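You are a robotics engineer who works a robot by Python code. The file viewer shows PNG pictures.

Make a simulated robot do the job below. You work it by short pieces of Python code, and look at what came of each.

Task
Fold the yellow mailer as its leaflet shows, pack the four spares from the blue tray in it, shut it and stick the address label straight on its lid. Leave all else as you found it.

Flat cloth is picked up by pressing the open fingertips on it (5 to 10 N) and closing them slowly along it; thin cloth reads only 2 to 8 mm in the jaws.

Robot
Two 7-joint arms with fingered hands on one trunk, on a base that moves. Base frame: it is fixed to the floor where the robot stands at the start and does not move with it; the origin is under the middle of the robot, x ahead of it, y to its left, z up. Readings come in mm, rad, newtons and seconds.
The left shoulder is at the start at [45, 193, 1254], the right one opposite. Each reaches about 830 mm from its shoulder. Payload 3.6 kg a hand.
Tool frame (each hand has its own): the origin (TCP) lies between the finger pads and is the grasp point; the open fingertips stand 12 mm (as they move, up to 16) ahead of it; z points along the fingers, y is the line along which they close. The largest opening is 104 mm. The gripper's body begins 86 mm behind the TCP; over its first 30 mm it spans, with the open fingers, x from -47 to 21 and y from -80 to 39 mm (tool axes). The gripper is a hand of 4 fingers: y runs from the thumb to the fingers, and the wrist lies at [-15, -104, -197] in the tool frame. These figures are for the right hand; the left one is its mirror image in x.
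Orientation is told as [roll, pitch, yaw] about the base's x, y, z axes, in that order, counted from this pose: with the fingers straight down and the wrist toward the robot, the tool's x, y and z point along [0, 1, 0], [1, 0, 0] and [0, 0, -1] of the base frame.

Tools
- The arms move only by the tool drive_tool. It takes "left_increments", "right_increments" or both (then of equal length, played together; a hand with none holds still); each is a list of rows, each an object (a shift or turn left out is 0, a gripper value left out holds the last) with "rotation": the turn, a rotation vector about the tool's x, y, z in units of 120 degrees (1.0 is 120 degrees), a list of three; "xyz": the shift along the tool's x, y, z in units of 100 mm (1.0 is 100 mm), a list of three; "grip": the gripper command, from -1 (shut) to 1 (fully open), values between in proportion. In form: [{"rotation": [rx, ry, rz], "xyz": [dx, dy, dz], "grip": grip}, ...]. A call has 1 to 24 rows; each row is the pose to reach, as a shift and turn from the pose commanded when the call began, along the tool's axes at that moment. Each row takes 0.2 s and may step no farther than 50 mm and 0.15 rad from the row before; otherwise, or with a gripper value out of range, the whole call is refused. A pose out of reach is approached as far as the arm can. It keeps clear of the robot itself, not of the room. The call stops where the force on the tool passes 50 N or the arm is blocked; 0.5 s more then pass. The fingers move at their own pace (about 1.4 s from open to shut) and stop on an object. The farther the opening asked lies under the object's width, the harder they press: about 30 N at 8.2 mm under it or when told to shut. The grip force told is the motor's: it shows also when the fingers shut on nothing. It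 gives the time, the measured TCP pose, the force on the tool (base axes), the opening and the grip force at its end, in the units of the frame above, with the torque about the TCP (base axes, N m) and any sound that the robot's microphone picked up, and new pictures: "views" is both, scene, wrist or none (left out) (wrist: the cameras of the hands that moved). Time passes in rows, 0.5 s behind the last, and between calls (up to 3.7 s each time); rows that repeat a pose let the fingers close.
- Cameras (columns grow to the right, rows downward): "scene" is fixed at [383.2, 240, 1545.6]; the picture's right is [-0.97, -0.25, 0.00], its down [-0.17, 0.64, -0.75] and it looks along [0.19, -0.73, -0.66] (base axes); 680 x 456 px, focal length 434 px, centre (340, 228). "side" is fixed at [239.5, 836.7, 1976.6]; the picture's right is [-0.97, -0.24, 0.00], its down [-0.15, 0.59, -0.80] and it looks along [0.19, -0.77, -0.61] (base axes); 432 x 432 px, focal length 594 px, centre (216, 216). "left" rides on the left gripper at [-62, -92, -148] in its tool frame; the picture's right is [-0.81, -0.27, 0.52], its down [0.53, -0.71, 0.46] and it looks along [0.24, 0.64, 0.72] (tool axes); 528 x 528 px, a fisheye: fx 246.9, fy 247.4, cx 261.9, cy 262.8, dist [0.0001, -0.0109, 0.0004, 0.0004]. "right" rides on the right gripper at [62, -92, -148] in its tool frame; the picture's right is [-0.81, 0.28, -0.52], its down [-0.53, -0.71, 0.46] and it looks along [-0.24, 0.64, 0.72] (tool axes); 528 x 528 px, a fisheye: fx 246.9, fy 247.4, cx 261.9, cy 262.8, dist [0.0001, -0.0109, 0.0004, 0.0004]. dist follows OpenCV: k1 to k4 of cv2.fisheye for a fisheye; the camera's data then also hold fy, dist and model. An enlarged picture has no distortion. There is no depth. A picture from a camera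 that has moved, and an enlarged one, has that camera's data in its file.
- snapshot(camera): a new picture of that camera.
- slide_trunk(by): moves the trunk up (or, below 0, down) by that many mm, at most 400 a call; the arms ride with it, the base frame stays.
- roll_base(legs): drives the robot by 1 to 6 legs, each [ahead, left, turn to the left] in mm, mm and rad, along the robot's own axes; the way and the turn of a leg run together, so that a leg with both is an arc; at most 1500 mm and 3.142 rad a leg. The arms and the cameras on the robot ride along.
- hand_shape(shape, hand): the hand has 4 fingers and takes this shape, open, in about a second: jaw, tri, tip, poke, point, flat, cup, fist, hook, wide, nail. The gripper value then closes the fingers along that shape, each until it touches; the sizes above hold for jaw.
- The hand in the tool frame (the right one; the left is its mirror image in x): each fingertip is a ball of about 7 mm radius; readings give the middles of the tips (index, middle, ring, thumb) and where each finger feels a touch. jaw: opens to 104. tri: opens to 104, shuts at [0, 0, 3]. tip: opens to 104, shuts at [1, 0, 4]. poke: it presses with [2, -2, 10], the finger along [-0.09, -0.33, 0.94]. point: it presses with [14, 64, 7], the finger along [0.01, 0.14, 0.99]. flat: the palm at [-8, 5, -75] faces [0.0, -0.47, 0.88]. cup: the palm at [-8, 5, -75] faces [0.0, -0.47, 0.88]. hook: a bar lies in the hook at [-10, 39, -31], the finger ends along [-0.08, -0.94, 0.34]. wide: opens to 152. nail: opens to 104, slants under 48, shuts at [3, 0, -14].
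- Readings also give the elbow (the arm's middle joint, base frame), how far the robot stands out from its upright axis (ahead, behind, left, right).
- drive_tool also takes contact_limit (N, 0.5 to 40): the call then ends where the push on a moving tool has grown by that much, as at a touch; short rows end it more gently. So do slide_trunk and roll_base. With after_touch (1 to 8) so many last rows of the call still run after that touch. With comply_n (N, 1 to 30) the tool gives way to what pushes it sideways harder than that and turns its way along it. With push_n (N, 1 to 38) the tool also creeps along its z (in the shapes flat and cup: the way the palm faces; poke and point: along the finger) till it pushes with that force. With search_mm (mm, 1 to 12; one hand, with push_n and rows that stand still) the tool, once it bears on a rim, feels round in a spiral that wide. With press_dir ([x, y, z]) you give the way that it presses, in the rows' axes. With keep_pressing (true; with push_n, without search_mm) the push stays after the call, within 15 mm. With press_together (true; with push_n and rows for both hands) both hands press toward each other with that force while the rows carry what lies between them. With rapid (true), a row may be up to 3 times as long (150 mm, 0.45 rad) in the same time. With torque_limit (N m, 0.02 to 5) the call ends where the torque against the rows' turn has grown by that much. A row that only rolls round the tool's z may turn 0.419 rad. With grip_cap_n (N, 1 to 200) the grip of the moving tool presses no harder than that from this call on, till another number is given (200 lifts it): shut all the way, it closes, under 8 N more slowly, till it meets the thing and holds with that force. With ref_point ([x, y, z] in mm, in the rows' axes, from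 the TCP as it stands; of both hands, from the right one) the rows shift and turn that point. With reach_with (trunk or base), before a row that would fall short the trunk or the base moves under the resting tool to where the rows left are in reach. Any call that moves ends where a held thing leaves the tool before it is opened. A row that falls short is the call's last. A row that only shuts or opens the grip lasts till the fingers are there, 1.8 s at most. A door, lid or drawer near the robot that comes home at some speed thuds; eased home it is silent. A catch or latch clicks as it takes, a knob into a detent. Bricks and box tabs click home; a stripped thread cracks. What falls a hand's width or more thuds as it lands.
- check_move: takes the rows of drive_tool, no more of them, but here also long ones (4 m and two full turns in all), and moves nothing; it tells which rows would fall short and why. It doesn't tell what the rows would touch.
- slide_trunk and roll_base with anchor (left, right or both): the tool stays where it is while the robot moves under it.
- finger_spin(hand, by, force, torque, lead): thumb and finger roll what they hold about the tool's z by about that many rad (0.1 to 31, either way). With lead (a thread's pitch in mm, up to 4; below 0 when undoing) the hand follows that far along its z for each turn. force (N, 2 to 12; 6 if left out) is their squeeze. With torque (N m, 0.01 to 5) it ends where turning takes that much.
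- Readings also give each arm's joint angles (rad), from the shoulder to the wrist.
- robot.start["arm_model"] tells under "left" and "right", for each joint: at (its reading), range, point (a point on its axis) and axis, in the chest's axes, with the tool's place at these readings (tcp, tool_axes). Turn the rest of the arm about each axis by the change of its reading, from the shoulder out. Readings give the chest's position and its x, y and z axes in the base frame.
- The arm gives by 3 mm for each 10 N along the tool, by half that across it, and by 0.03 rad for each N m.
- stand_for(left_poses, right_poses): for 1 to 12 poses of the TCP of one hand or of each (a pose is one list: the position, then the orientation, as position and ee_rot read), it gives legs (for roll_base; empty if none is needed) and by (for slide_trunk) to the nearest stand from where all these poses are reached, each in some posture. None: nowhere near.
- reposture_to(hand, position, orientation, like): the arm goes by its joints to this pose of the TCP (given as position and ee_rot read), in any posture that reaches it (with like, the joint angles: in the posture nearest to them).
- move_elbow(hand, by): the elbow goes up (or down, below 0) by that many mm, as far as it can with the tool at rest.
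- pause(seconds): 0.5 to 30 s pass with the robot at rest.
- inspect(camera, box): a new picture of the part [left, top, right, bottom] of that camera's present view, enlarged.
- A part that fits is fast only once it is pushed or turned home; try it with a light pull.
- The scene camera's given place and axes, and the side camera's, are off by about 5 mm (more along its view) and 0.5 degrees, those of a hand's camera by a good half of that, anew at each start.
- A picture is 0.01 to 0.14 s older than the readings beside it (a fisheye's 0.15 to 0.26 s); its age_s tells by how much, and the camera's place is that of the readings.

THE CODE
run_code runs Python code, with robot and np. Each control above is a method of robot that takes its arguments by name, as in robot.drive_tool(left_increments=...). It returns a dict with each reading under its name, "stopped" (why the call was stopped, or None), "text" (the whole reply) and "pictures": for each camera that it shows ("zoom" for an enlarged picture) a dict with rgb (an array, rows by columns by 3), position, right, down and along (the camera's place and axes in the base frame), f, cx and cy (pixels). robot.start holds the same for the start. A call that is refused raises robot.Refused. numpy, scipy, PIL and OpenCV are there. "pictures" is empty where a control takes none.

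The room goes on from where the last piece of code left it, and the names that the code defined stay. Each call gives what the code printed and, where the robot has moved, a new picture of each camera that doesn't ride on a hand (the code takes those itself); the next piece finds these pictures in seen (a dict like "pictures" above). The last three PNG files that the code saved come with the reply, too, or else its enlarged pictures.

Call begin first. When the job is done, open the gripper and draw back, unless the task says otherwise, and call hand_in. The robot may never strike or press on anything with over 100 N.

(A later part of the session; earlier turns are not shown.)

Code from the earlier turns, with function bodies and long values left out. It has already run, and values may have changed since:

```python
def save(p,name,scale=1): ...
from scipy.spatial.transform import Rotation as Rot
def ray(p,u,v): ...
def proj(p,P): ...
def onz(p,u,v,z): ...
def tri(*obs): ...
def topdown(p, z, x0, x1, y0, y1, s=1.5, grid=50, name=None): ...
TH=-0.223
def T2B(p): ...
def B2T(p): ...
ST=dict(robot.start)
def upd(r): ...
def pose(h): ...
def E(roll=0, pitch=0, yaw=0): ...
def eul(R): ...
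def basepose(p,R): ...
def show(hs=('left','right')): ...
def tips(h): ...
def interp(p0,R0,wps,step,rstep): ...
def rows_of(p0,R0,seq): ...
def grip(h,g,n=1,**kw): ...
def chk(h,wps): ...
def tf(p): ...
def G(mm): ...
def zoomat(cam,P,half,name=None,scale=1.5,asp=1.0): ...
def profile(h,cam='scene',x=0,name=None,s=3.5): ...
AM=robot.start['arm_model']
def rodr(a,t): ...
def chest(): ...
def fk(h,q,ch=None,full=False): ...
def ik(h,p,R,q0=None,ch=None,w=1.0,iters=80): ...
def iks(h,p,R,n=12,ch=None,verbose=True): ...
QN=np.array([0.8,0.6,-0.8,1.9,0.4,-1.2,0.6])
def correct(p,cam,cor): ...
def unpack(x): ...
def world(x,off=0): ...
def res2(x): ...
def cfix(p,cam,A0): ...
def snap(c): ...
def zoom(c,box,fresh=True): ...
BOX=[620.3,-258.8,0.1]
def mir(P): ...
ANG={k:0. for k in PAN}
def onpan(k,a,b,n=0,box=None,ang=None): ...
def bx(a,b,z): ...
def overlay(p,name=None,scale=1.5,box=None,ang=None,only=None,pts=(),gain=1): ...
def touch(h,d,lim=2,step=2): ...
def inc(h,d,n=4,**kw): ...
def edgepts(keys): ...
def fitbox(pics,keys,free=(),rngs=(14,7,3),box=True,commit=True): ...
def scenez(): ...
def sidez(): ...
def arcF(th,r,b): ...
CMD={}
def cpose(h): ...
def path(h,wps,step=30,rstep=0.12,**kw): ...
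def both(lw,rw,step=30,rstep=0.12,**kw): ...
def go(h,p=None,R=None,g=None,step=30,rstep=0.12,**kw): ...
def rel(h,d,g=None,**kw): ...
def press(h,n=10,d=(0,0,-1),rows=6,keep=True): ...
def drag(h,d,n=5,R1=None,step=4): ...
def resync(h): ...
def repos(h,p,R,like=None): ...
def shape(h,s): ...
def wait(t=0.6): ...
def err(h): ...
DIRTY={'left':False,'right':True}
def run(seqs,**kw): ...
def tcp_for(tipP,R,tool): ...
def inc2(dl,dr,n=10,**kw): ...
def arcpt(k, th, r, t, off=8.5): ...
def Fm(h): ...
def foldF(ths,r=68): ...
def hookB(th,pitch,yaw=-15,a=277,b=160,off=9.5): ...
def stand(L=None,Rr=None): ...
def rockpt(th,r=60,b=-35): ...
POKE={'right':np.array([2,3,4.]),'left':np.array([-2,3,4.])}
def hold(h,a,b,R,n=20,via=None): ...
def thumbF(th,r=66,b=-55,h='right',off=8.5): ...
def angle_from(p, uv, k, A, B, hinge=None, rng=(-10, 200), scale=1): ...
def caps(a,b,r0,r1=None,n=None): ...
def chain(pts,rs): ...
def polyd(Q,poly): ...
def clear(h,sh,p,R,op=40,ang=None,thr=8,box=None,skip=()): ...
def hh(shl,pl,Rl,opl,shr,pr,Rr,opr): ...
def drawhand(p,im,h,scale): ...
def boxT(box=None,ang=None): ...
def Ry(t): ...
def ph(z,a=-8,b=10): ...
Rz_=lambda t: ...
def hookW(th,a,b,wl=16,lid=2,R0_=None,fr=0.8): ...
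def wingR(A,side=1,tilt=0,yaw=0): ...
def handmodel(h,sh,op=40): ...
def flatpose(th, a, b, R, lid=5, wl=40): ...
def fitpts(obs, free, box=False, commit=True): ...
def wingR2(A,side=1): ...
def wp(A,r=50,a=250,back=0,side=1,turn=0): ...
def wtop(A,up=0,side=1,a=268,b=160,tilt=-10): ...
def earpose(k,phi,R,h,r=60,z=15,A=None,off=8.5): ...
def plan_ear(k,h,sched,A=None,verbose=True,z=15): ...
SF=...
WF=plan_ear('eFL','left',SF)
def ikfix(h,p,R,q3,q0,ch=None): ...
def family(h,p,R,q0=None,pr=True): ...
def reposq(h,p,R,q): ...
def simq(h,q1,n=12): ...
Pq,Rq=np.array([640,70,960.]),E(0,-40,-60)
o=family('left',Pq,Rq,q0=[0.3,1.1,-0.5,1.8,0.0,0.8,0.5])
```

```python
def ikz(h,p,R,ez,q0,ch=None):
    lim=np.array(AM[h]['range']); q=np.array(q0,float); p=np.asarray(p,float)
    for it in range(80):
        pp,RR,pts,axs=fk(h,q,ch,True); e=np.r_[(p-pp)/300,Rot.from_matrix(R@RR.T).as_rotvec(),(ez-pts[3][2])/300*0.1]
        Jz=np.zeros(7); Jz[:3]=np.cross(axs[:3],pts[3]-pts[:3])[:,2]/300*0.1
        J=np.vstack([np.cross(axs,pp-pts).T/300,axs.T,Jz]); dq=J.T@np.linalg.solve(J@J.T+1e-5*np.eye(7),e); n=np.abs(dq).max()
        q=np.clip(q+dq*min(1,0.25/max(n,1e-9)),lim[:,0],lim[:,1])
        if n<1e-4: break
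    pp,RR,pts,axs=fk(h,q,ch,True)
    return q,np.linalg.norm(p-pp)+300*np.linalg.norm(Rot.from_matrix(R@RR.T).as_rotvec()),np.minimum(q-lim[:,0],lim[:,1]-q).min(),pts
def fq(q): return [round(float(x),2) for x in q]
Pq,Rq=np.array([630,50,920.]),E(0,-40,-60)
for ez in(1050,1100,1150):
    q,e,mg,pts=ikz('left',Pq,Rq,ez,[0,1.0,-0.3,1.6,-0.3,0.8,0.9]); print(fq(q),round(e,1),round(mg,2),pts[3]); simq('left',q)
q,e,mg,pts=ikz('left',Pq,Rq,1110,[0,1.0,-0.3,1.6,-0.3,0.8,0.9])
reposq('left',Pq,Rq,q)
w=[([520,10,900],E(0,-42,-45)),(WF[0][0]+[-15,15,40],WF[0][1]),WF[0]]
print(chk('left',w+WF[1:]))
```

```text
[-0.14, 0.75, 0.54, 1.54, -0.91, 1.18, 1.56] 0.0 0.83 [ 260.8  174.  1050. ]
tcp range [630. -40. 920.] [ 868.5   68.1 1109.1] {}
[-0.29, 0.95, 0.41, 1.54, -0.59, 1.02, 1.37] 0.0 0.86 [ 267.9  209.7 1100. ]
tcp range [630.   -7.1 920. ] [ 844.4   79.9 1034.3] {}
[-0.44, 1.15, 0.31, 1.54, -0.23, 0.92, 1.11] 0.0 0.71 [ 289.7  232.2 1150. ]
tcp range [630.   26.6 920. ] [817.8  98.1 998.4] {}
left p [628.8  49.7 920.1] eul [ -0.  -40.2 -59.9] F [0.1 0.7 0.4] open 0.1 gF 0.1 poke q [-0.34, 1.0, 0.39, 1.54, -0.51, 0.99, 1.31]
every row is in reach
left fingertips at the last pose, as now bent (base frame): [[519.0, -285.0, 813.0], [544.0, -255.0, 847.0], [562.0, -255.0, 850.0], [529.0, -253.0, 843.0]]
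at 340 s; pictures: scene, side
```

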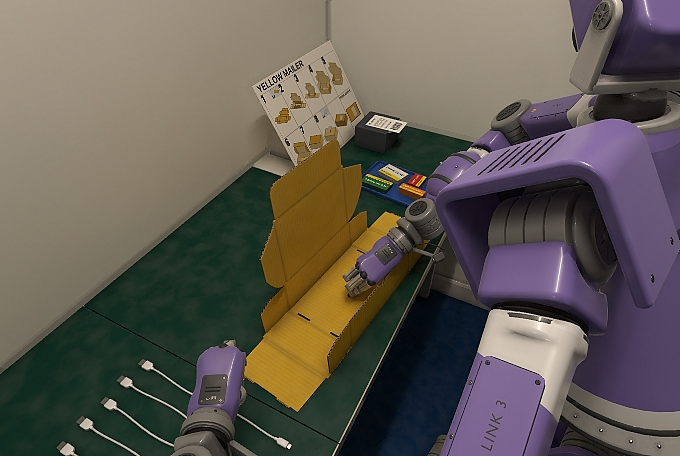

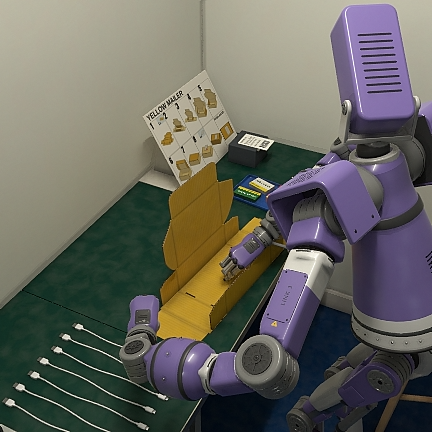

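```python
def resync(h):
    wait(0.6); CMD[h]=None; DIRTY[h]=False
print(ST['left_fingertips']); POKE['left']=np.array(ST['left_fingertips'][0])
WF=plan_ear('eFL','left',SF,verbose=False)
path('left',w[:2],step=20); err('left'); path('left',WF[:1],step=8); err('left')
path('left',WF[1:5],step=6,rstep=0.06); wait(0.8); show(); print(ST['left_touch'])
ANG['eFL']=50; overlay(scenez(),'a.png')
path('left',WF[5:],step=6,rstep=0.06); wait(2.5); show(); print(ST['left_touch'])
ANG['eFL']=125; overlay(scenez(),'b.png')
path('left',plan_ear('eFL','left',[(113,0,-44,-90,8.5,60),(100,0,-44,-85,8.5,60),(80,0,-44,-85,12,60),(70,0,-44,-85,30,60)],verbose=False),step=8); wait(0.8)
ANG['eFL']=90; ZS=scenez(); overlay(ZS,'c.png');
```

```text
[[-1.5, 0.6, 3.5], [8.9, -4.3, -47.0], [25.2, -7.3, -54.2], [-5.3, -2.9, -40.7]]
left meas-cmd [ 1.3 -0.1 -0.3]
left meas-cmd [ 2.9  2.1 -1.3]
left p [563.5 -87.4 818.3] eul [  0.1 -45.  -64.7] F [-0.5  0.5 -0.5] open 0.1 gF 0.0 poke q [-0.18, 0.67, 0.07, 1.61, -0.71, 0.91, 1.12]
right p [ 574.1 -249.7  811.3] eul [-28.5 -18.5  84.5] F [ 0.3 -2.4 15.2] open 0.3 gF 0.0 poke q [1.32, 0.53, -1.88, 1.74, -0.28, -0.15, 0.72]
[None, [12.9, 38.3, -22.7], None, None]
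left p [ 570.4 -162.5  816.5] eul [  -0.1  -43.5 -101.8] F [ 0.7 -0.1  0.4] open 0.1 gF 0.0 poke q [0.44, 0.71, -0.39, 1.26, -0.91, 1.38, 1.21]
right p [ 574.  -249.7  811.3] eul [-28.5 -18.5  84.5] F [ 1.3 -1.8 15.2] open 0.3 gF 0.0 poke q [1.32, 0.53, -1.88, 1.74, -0.28, -0.15, 0.72]
[[-4.7, 3.5, 11.0], None, None, None]
at 358 s; pictures: scene, side, a.png, b.png, c.png
```

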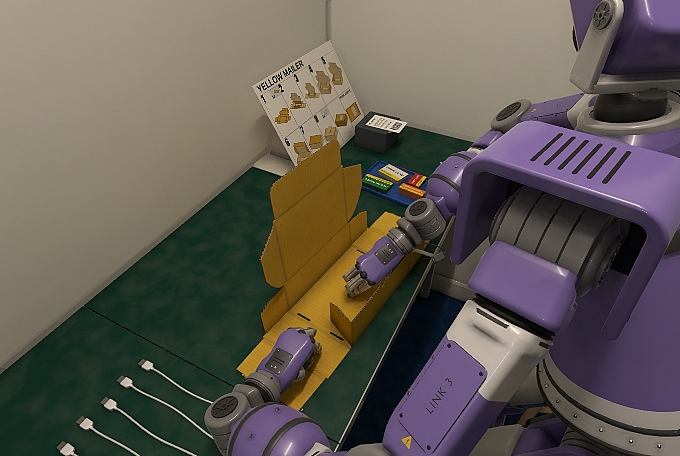

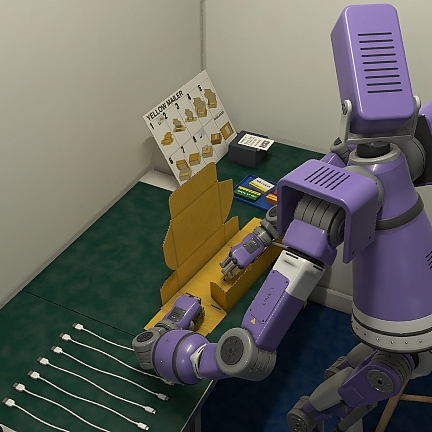

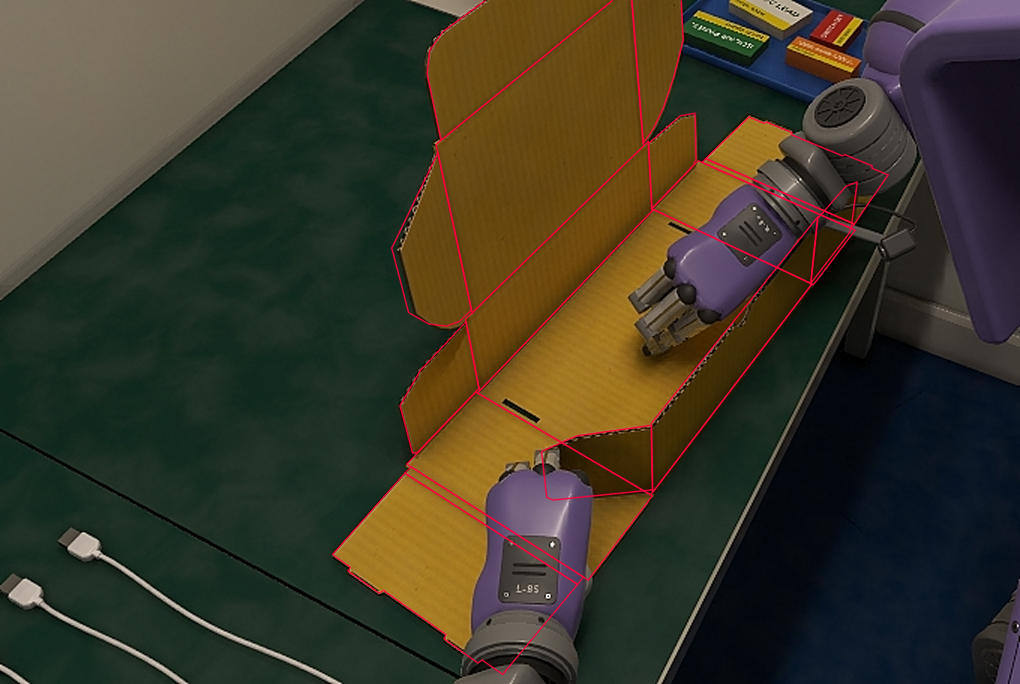

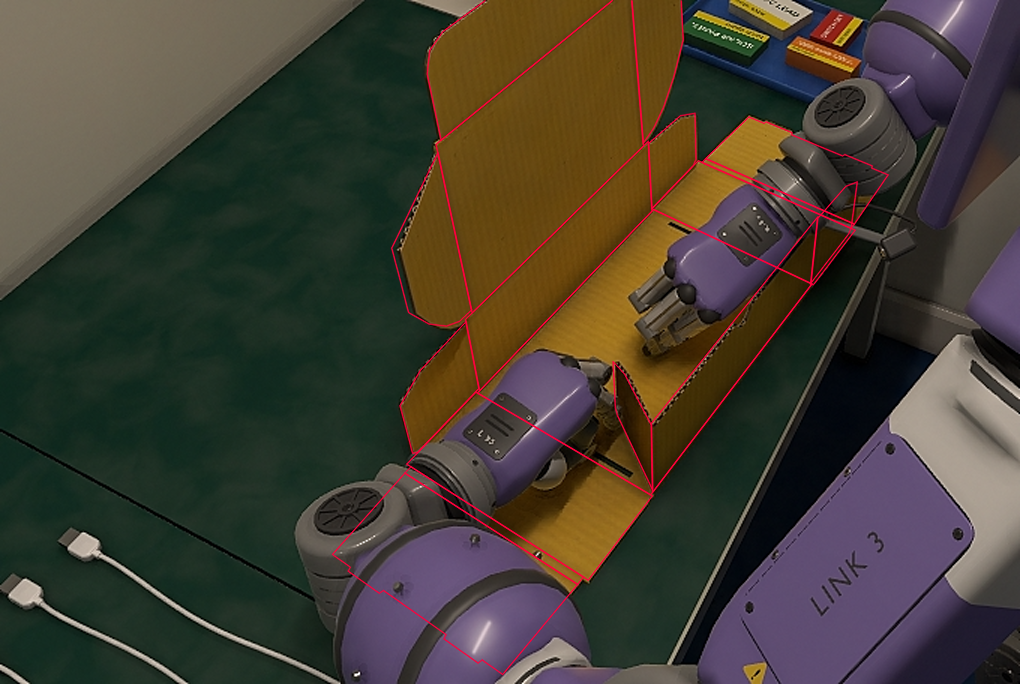

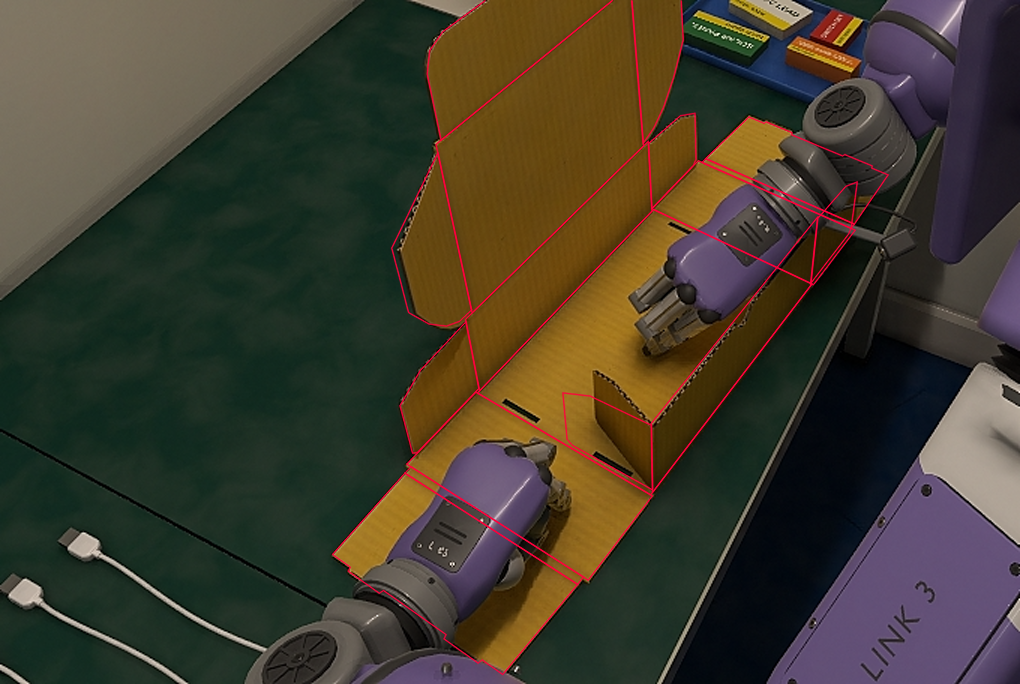

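```python
fitpts([(ZS,(595,371),1.5,'eFL',(-139,195.3)),(ZS,(597,420),1.5,'eFL',(-86,195.3)),(ZS,(653,425),1.5,'F',(-157.5,120.5)),(ZS,(402,250),1.5,'wL',(282,181.5)),(ZS,(413,313),1.5,'wL',(225,181.5))],['eFL','F','wL'])
SB=[(0,0,-38,-90,28,66),(0,0,-38,-90,10,66),(25,0,-38,-88,9,64),(50,0,-40,-85,8.5,62),(75,0,-43,-80,8.5,60),(95,0,-45,-78,8.5,60),(112,0,-46,-75,8.5,60)]
WB=plan_ear('eBL','left',SB)
w=[(cpose('left')[0]+[0,60,25],cpose('left')[1]),(WB[0][0]+[0,60,20],WB[0][1])]
print(chk('left',w+WB))
```

```text
fit [ 581.4 -260.6   -6.7] {'eFL': 112.5, 'F': 91.8, 'wL': 17.2} max res 2.5
0 [712.3 -85.5 817.8] {} ik 18 0.25 [ 500.1   41.5 1062.3] hh 183
0 [694.5 -83.4 819.1] {'index-eBL': -7, 'itip-eBL': -2} ik 0 0.25 [ 495.6   42.7 1057.8] hh 173
25 [665.3 -84.2 821.3] {'index-eBL': -4, 'itip-eBL': -1} ik 0 0.37 [ 432.6   79.6 1023.8] hh 156
50 [640.4 -96.6 822.9] {'index-eBL': 0, 'itip-eBL': -1} ik 0 0.45 [ 390.1   87.1 1004.4] hh 132
75 [ 623.9 -117.3  823.8] {'index-eBL': 3, 'itip-eBL': -2, 'curl-eBL': 4} ik 0 0.52 [351.7  77.4 985. ] hh 107
95 [ 616.7 -137.   824. ] {'itip-eBL': -2, 'curl-eBL': 3} ik 0 0.56 [335.8  65.5 975.2] hh 87
112 [ 616.2 -154.8  823.8] {'itip-eBL': -1, 'curl-eBL': 2} ik 0 0.62 [322.5  52.6 967.1] hh 71
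left hand would fall short: row 2, 3 (row 2: the arm is stretched; short by 28.0 mm and 0.017 rad; another posture of the arm reaches the last pose; with reach_with the robot looks for a place from which the rows are in reach)
left fingertips at the last pose, as now bent (base frame): [[565.0, -288.0, 822.0], [580.0, -251.0, 855.0], [596.0, -244.0, 857.0], [564.0, -255.0, 850.0]]
at 358 s; pictures: scene, side
```

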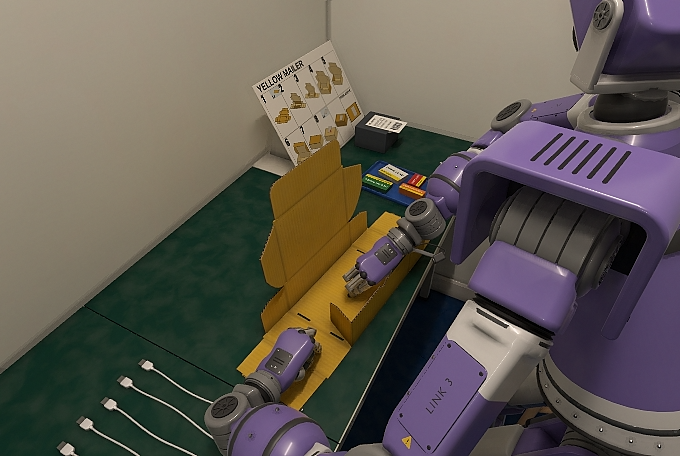

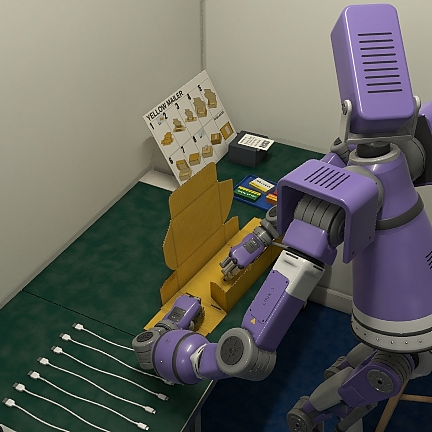

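```python
path('left',w[:1],step=15)
r=upd(robot.slide_trunk(by=-55,anchor='both')); print(r['stopped']); CMD['left']=None; show(); print(r.get('right_touch'))
SB=[(0,-10,-38,-90,28,66),(0,-10,-38,-90,10,66),(25,-8,-38,-88,9,64),(50,-4,-40,-85,8.5,62),(75,0,-43,-80,8.5,60),(95,0,-45,-78,8.5,60),(112,0,-46,-75,8.5,60)]
WB=plan_ear('eBL','left',SB)
w=[(WB[0][0]+[-25,45,15],WB[0][1]),(WB[0][0]+[0,35,5],WB[0][1])]
for p_,R_,_ in interp(*cpose('left'),w+WB[:1],15,0.3): 
    c=clear('left','poke',p_,R_,thr=10)
    if c: print(p_,c)
print(chk('left',w+WB))
```

```text
None
left p [572.9 -25.5 842.1] eul [  0.2 -44.  -92.2] F [-0.2 -0.2  0.5] open 0.1 gF 0.1 poke q [0.06, 1.02, 0.06, 1.48, -0.61, 1.41, 1.2]
right p [ 573.8 -250.   811.2] eul [-28.6 -18.5  84.2] F [ 1.3 -1.6 14.5] open 0.3 gF 0.1 poke q [1.61, 0.57, -1.97, 1.98, -0.18, -0.3, 0.73]
[[4.9, 6.8, 12.0], None, None, None]
0 [712.8 -85.8 817.5] {} ik 0 0.16 [ 525.5   49.4 1018.5] hh 185
0 [695.  -83.7 818.9] {'index-eBL': 0, 'itip-eBL': 1} ik 0 0.22 [ 496.8   75.3 1003.1] hh 174
25 [665.7 -84.4 821.1] {'index-eBL': 1, 'itip-eBL': 0} ik 0 0.34 [444.5 106.3 981.9] hh 156
50 [640.7 -96.7 822.8] {'index-eBL': 1, 'itip-eBL': -1} ik 0 0.46 [390.9 113.1 957.8] hh 132
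75 [ 623.9 -117.3  823.8] {'index-eBL': 3, 'itip-eBL': -2, 'curl-eBL': 4} ik 0 0.57 [339.7  98.  932.5] hh 107
95 [ 616.7 -137.   824. ] {'itip-eBL': -2, 'curl-eBL': 3} ik 0 0.61 [324.6  84.7 922.4] hh 87
112 [ 616.2 -154.8  823.8] {'itip-eBL': -1, 'curl-eBL': 2} ik 0 0.67 [312.4  71.1 914.1] hh 72
[712.8 -74.1 819.2] {'itip-table': 10}
[712.8 -85.8 817.5] {'itip-table': 8}
every row is in reach
left fingertips at the last pose, as now bent (base frame): [[564.0, -289.0, 822.0], [579.0, -251.0, 855.0], [595.0, -245.0, 857.0], [563.0, -255.0, 850.0]]
at 361 s; pictures: scene, side
```

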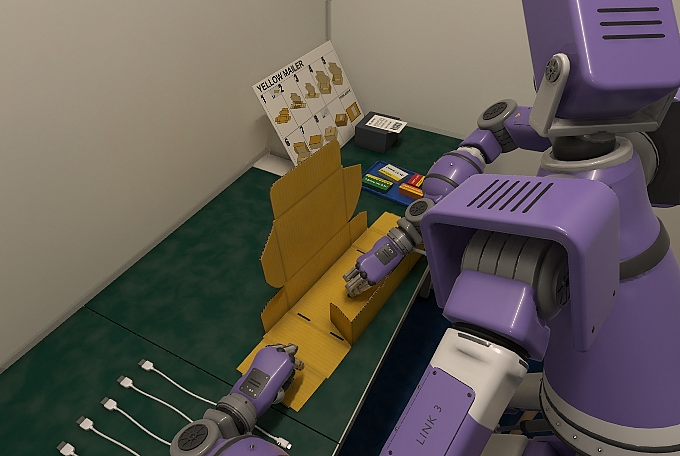

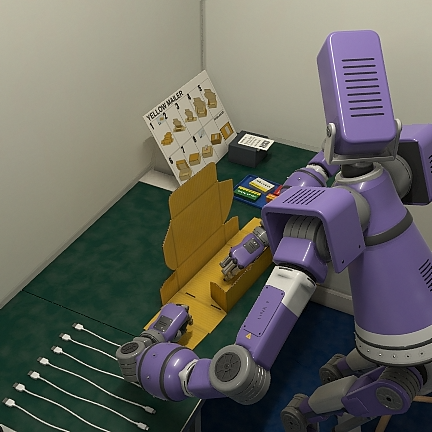

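```python
path('left',w,step=15); err('left'); path('left',WB[:1],step=8); err('left')
path('left',WB[1:4],step=6,rstep=0.06); wait(0.8); show('left'); print(ST['left_touch'])
ANG['eBL']=50; overlay(scenez(),'a.png')
path('left',WB[4:],step=6,rstep=0.06); wait(2); show('left'); print(ST['left_touch'])
ANG['eBL']=112; overlay(scenez(),'b.png')
path('left',plan_ear('eBL','left',[(95,0,-45,-78,8.5,60),(80,0,-44,-80,12,60),(70,0,-44,-80,35,60)],verbose=False),step=8); wait(0.8)
ANG['eBL']=90; ZS=scenez(); overlay(ZS,'c.png');
```

```text
left meas-cmd [-0.6  0.2 -0.4]
left meas-cmd [0.7 1.  0.7]
left p [640.3 -95.9 824.4] eul [ -4.4 -39.8 -91.6] F [0.8 0.8 1.1] open 0.1 gF 0.0 poke q [0.55, 0.9, -0.26, 1.33, -0.82, 1.37, 1.41]
[[-4.9, 3.9, 10.2], None, None, None]
left p [ 616.6 -156.3  824.2] eul [ -0.1 -45.6 -81.6] F [-0.6  0.3 -0.3] open 0.1 gF 0.0 poke q [0.26, 0.81, -0.12, 1.65, -0.81, 1.0, 1.38]
[None, [12.0, 37.9, -24.1], None, None]
at 377 s; pictures: scene, side, a.png, b.png, c.png
```

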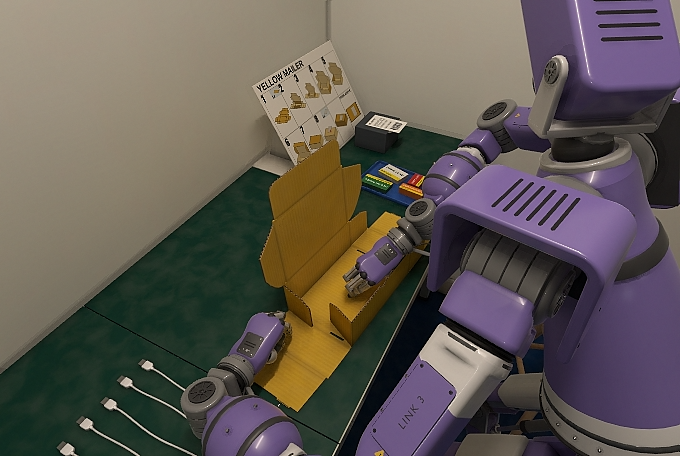

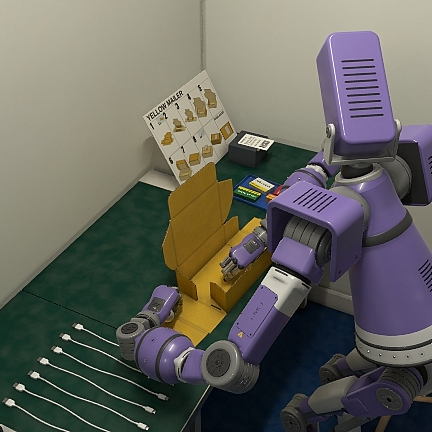

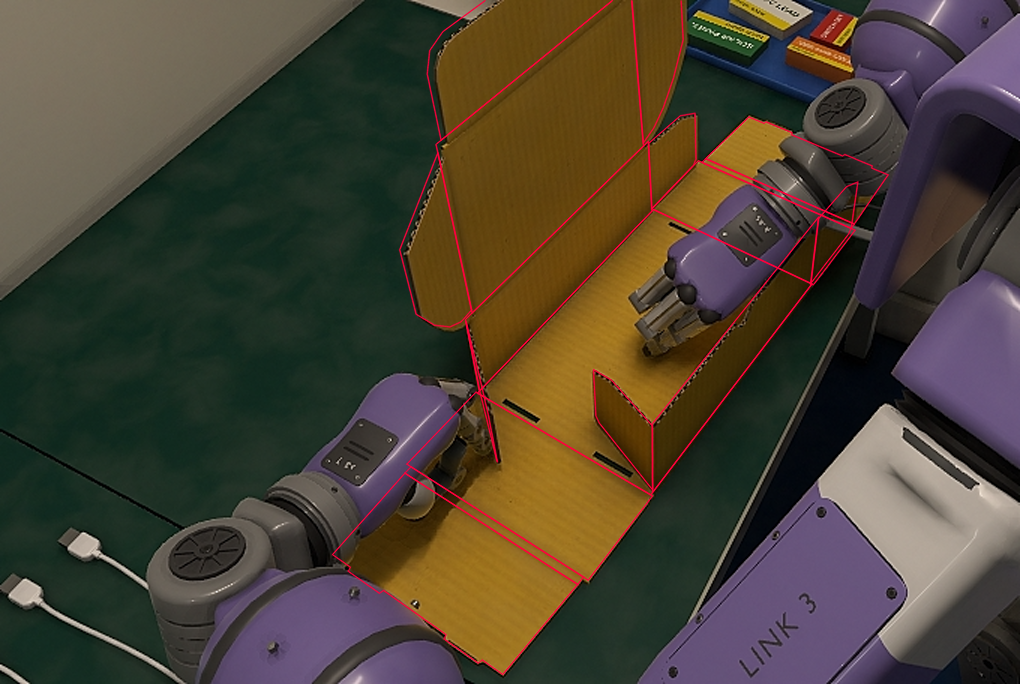

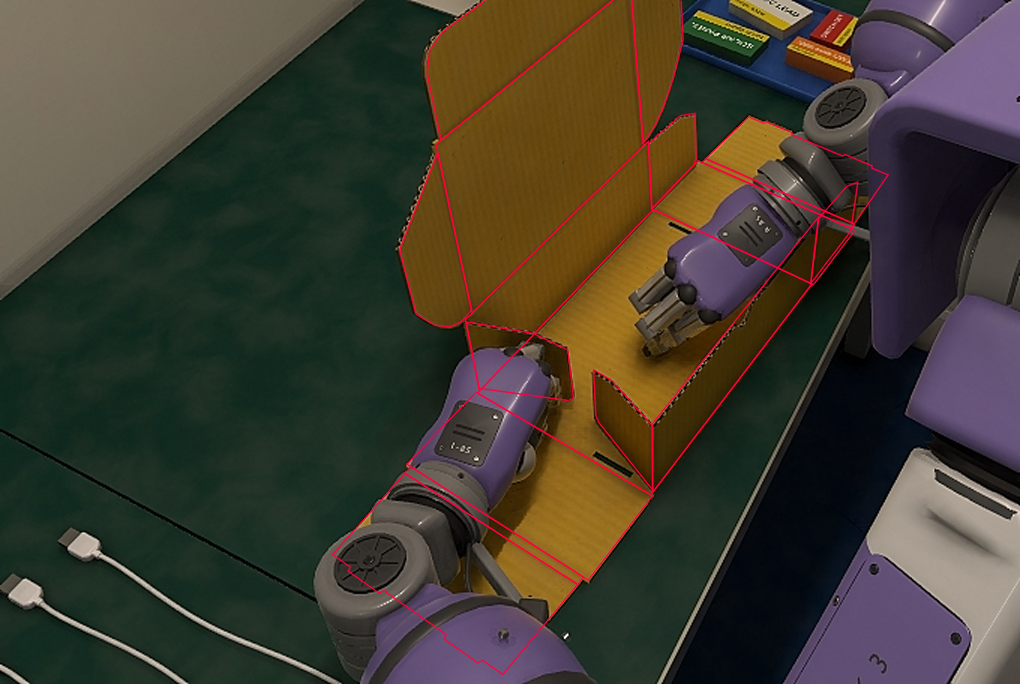

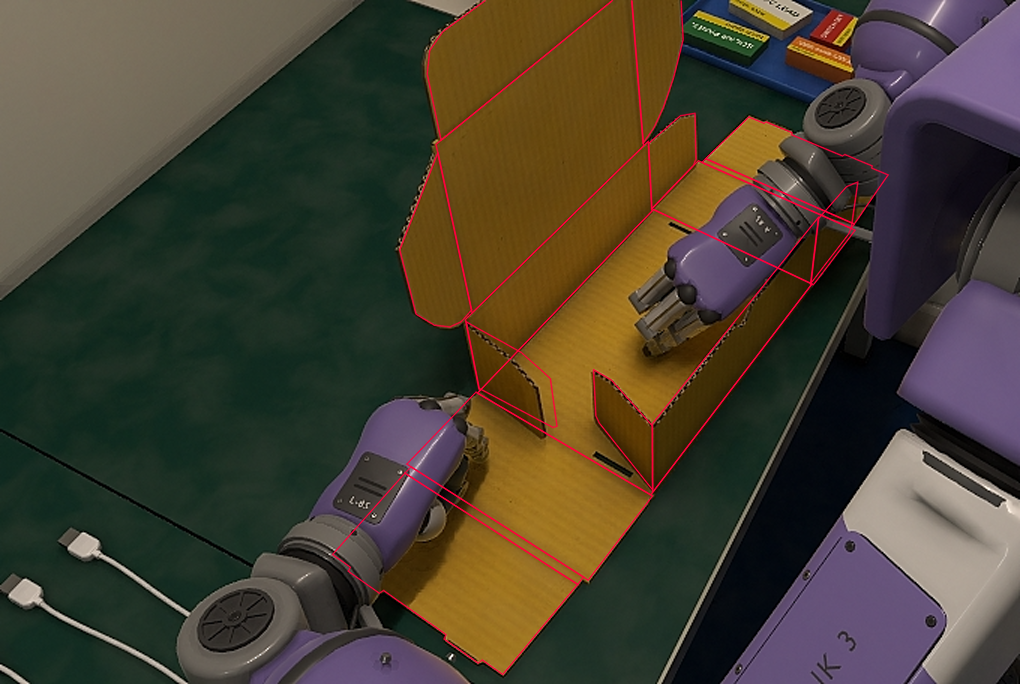

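```python
fitpts([(ZS,(540,388),1.5,'eBL',(139,195.3)),(ZS,(545,434),1.5,'eBL',(86,195.3))],['eBL'])
path('left',plan_ear('eBL','left',[(80,0,-44,-80,12,60),(95,0,-45,-78,8.5,60),(110,0,-46,-75,8.5,60),(123,0,-47,-70,8.5,60)],verbose=False),step=7); wait(2)
path('left',plan_ear('eBL','left',[(110,0,-46,-75,8.5,60),(95,0,-45,-78,8.5,60),(80,0,-44,-80,12,60),(70,0,-44,-80,45,60)],verbose=False),step=8); wait(0.8)
ANG['eBL']=92; ZS=scenez(); overlay(ZS,'a.png');
```

```text
fit [ 581.4 -260.6   -6.7] {'eBL': 81.5} max res 1.4
at 386 s; pictures: scene, side, a.png
```

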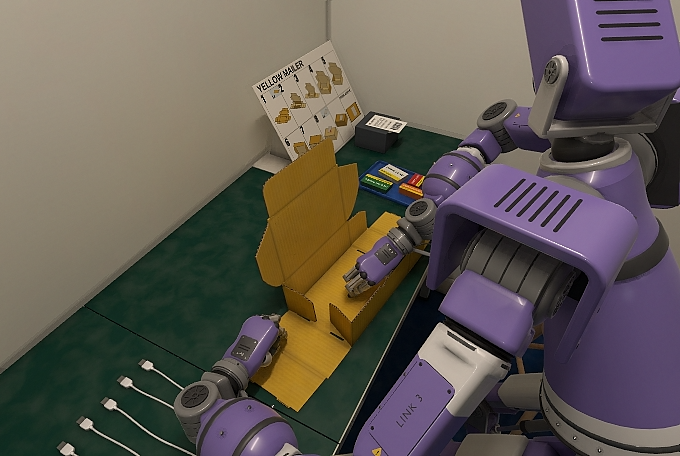

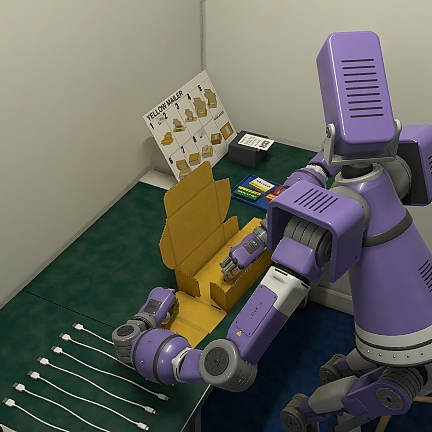

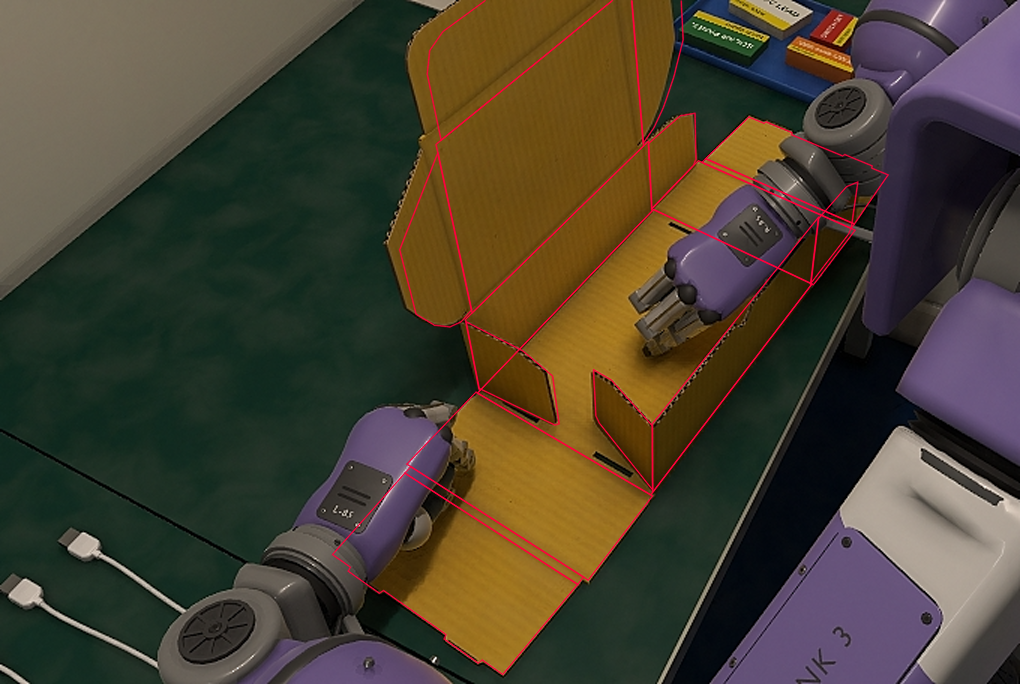

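```python
fitpts([(ZS,(549,374),1.5,'eBL',(139,195.3)),(ZS,(553,421),1.5,'eBL',(86,195.3)),(ZS,(421,138),1.5,'lid',(313,113)),(ZS,(465,322),1.5,'B',(158,120.5)),(ZS,(387,243),1.5,'wL',(282,181.5))],['eBL','B','lid','wL'])
p,R=cpose('right')
path('right',[(p+[0,0,25],R),(p+[-5,-15,90],E(-15,-18,84)),([570,-400,940],E(0,-20,70))],step=15)
path('left',[(cpose('left')[0]+[0,30,60],cpose('left')[1]),([590,-20,930],E(0,-30,-85))],step=20)
def robot_T():
    x,y,h=ST['robot x, y, heading']; return B2T([x,y,0])[:2],np.degrees(h-TH)
def goto(u,v,hd,**kw):
    (u0,v0),h0=robot_T(); d=np.array([u-u0,v-v0]); c,s=np.cos(np.radians(h0)),np.sin(np.radians(h0))
    legs=[]
    if np.linalg.norm(d)>3: legs.append([float(c*d[0]+s*d[1]),float(-s*d[0]+c*d[1]),0.])
    if abs(hd-h0)>0.5: legs.append([0.,0.,float(np.radians(hd-h0))])
    r=upd(robot.roll_base(legs=legs,**kw)); CMD['left']=CMD['right']=None; print(r['stopped'],robot_T()); return r
print(robot_T()); show()
```

```text
fit [ 581.4 -260.6   -6.7] {'eBL': 90.6, 'B': 84.5, 'lid': -4.2, 'wL': 17.5} max res 3.1
(array([ 181.6, -232. ]), np.float64(-15.412564689019145))
left p [590.4 -19.1 930.5] eul [  0.1 -29.7 -84.6] F [0.1 0.  0.1] open 0.1 gF 0.0 poke q [-0.34, 1.13, 0.63, 1.88, -0.75, 1.16, 1.63]
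right p [ 571.5 -399.4  936.3] eul [  0.2 -19.3  70. ] F [ 0.5 -0.3 -0.4] open 0.3 gF 0.0 poke q [2.49, 0.76, -2.55, 2.01, 0.27, 0.36, 1.1]
at 392 s; pictures: scene, side
```

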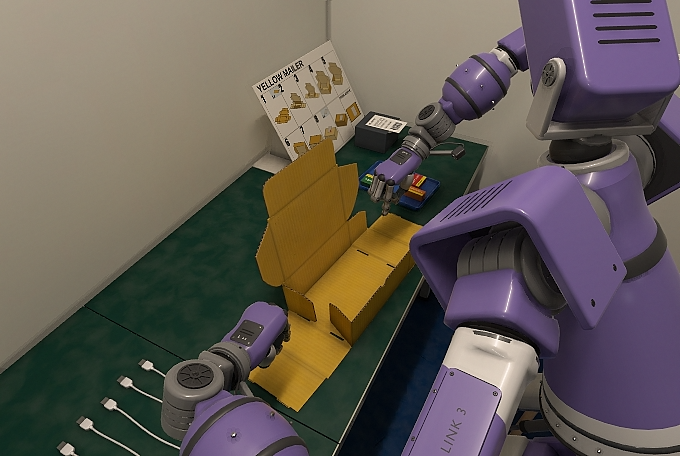

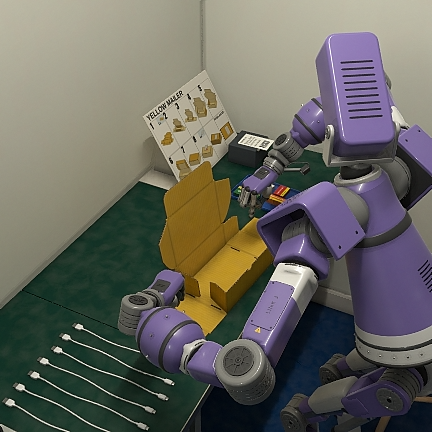

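```python
Pq,Rq=np.array([540,-560,950.]),E(0,-35,55)
for ez in(1020,1070,1120):
    q,e,mg,pts=ikz('right',Pq,Rq,ez,[0,1.0,-0.3,1.6,-0.3,0.8,0.9]); print(fq(q),round(e,1),round(mg,2),pts[3]); simq('right',q)
```

```text
[0.45, 1.0, 0.01, 1.87, -1.01, 1.08, 1.95] 0.0 0.64 [ 152.1 -700.3 1020. ]
tcp range [ 540. -560.  936.] [ 574.1 -289.9 1033.1] {}
[0.48, 1.19, -0.18, 1.87, -0.79, 0.91, 1.79] 0.0 0.64 [ 149.4 -726.3 1070. ]
tcp range [ 540. -560.  936.] [ 576.6 -316.4 1005.9] {}
[0.71, 1.37, -0.55, 1.87, -0.52, 0.79, 1.58] 0.0 0.64 [ 157.2 -743.5 1120. ]
tcp range [ 540. -560.  936.] [ 578.4 -345.   981.4] {}
at 392 s; pictures: none, as the robot has not moved
```

```python
reposq('right',Pq,Rq,ikz('right',Pq,Rq,1100,[0,1.0,-0.3,1.6,-0.3,0.8,0.9])[0])
goto(183,-200,2); show()
POKE['right']=np.array(ST['right_fingertips'][0]); print(POKE)
def mirs(S): return [(phi,-ro,pi,-ya,off,r) for phi,ro,pi,ya,off,r in S]
Rhl=E(0,-14,-90+BOX[2]); Ph=tcp_for(bx(-2,5,8),Rhl,POKE['left']); print(clear('left','poke',Ph,Rhl,thr=15))
w=[(Ph+[0,40,110],Rhl),(Ph+[0,0,70],Rhl),(Ph+[0,0,10],Rhl)]
for p_,R_,_ in interp(*cpose('left'),w,15,0.3): 
    c=clear('left','poke',p_,R_,thr=10)
    if c: print(p_,c)
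print(chk('left',w))
```

```text
right p [ 540.6 -559.7  949.9] eul [  0.3 -35.   54.9] F [0.1 0.1 0.2] open 0.3 gF 0.0 poke q [0.58, 1.29, -0.35, 1.86, -0.64, 0.85, 1.68]
None (array([ 184.5, -206. ]), np.float64(1.8334649444186344))
left p [509.6 121.4 931.6] eul [ -0.1 -29.9 -67.6] F [ 0.2  0.3 -0.4] open 0.1 gF 0.1 poke q [-0.34, 1.13, 0.64, 1.88, -0.75, 1.17, 1.63]
right p [ 620.4 -409.8  949.9] eul [ -0.1 -34.9  72.3] F [-0.2  0.3  0.9] open 0.3 gF 0.0 poke q [0.58, 1.3, -0.35, 1.87, -0.64, 0.84, 1.68]
{'right': array([2.6, 0.1, 3.2]), 'left': array([-1.5,  0.6,  3.5])}
{'itip-base': 0, 'itip-table': 2}
every row is in reach
left fingertips at the last pose, as now bent (base frame): [[509.0, -376.0, 820.0], [523.0, -364.0, 867.0], [541.0, -365.0, 874.0], [509.0, -362.0, 862.0]]
at 398 s; pictures: scene, side
```

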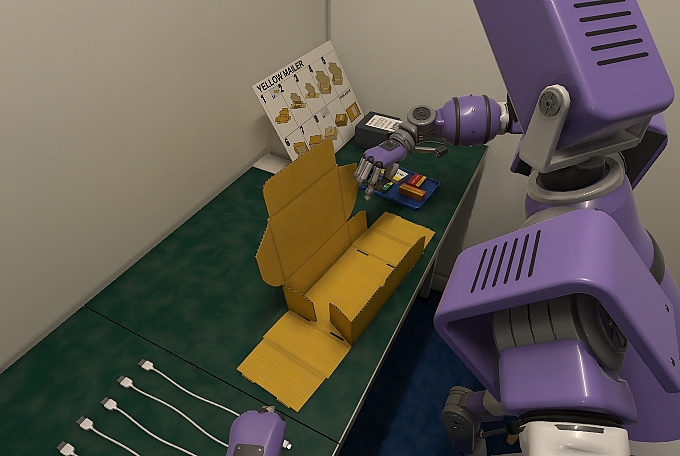

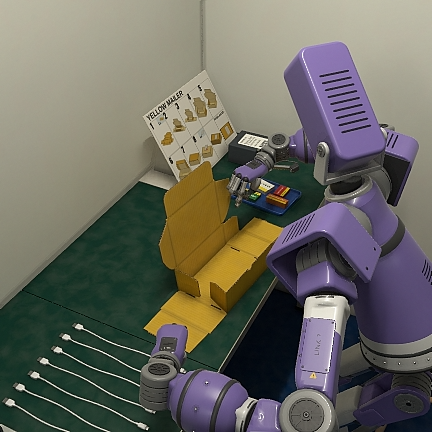

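```python
go('right',[600,-520,930],E(0,-35,75),step=20)
path('left',w[:2],step=20); path('left',w[2:],step=12); touch('left',[0,0,-20],lim=3); press('left',15,rows=8); show('left'); print(ST['left_touch'])
go('right',[600,-760,960],E(0,-10,20),step=25); show('right')
Rp=snap('right'); ZR=zoomat('right',[660,-680,815],130,'a.png',1.8)
ZT_=zoom('scene',[350,155,445,215]); save(ZT_,'b.png',1.6)
fitbox([scenez(),Rp],['SL','IL','SR','IR'],rngs=(6,3)); overlay(Rp,'c.png',1.8);
```

```text
STOPPED: stopped in row 7 (left hand): the force on the tool changed by as much as was asked; the commanded pose now li
left p [ 581.3 -254.5  812.7] eul [ -0.2 -14.3 -96.5] F [-2.8  2.1 14.2] open 0.1 gF 0.0 poke q [1.07, 0.44, -0.96, 1.71, -1.73, 1.09, 2.23]
[[-5.5, 2.8, 11.2], None, None, None]
right p [ 598.8 -759.1  959. ] eul [ -0.2 -10.   19.8] F [0.2 1.  0. ] open 0.3 gF 0.0 poke q [0.32, 2.06, -0.81, 1.48, 0.48, 0.66, 1.24]
fit [ 581.  -259.8   -6.7] n [45, 25] rms 1.18
at 413 s; pictures: scene, side, a.png, b.png, c.png
```

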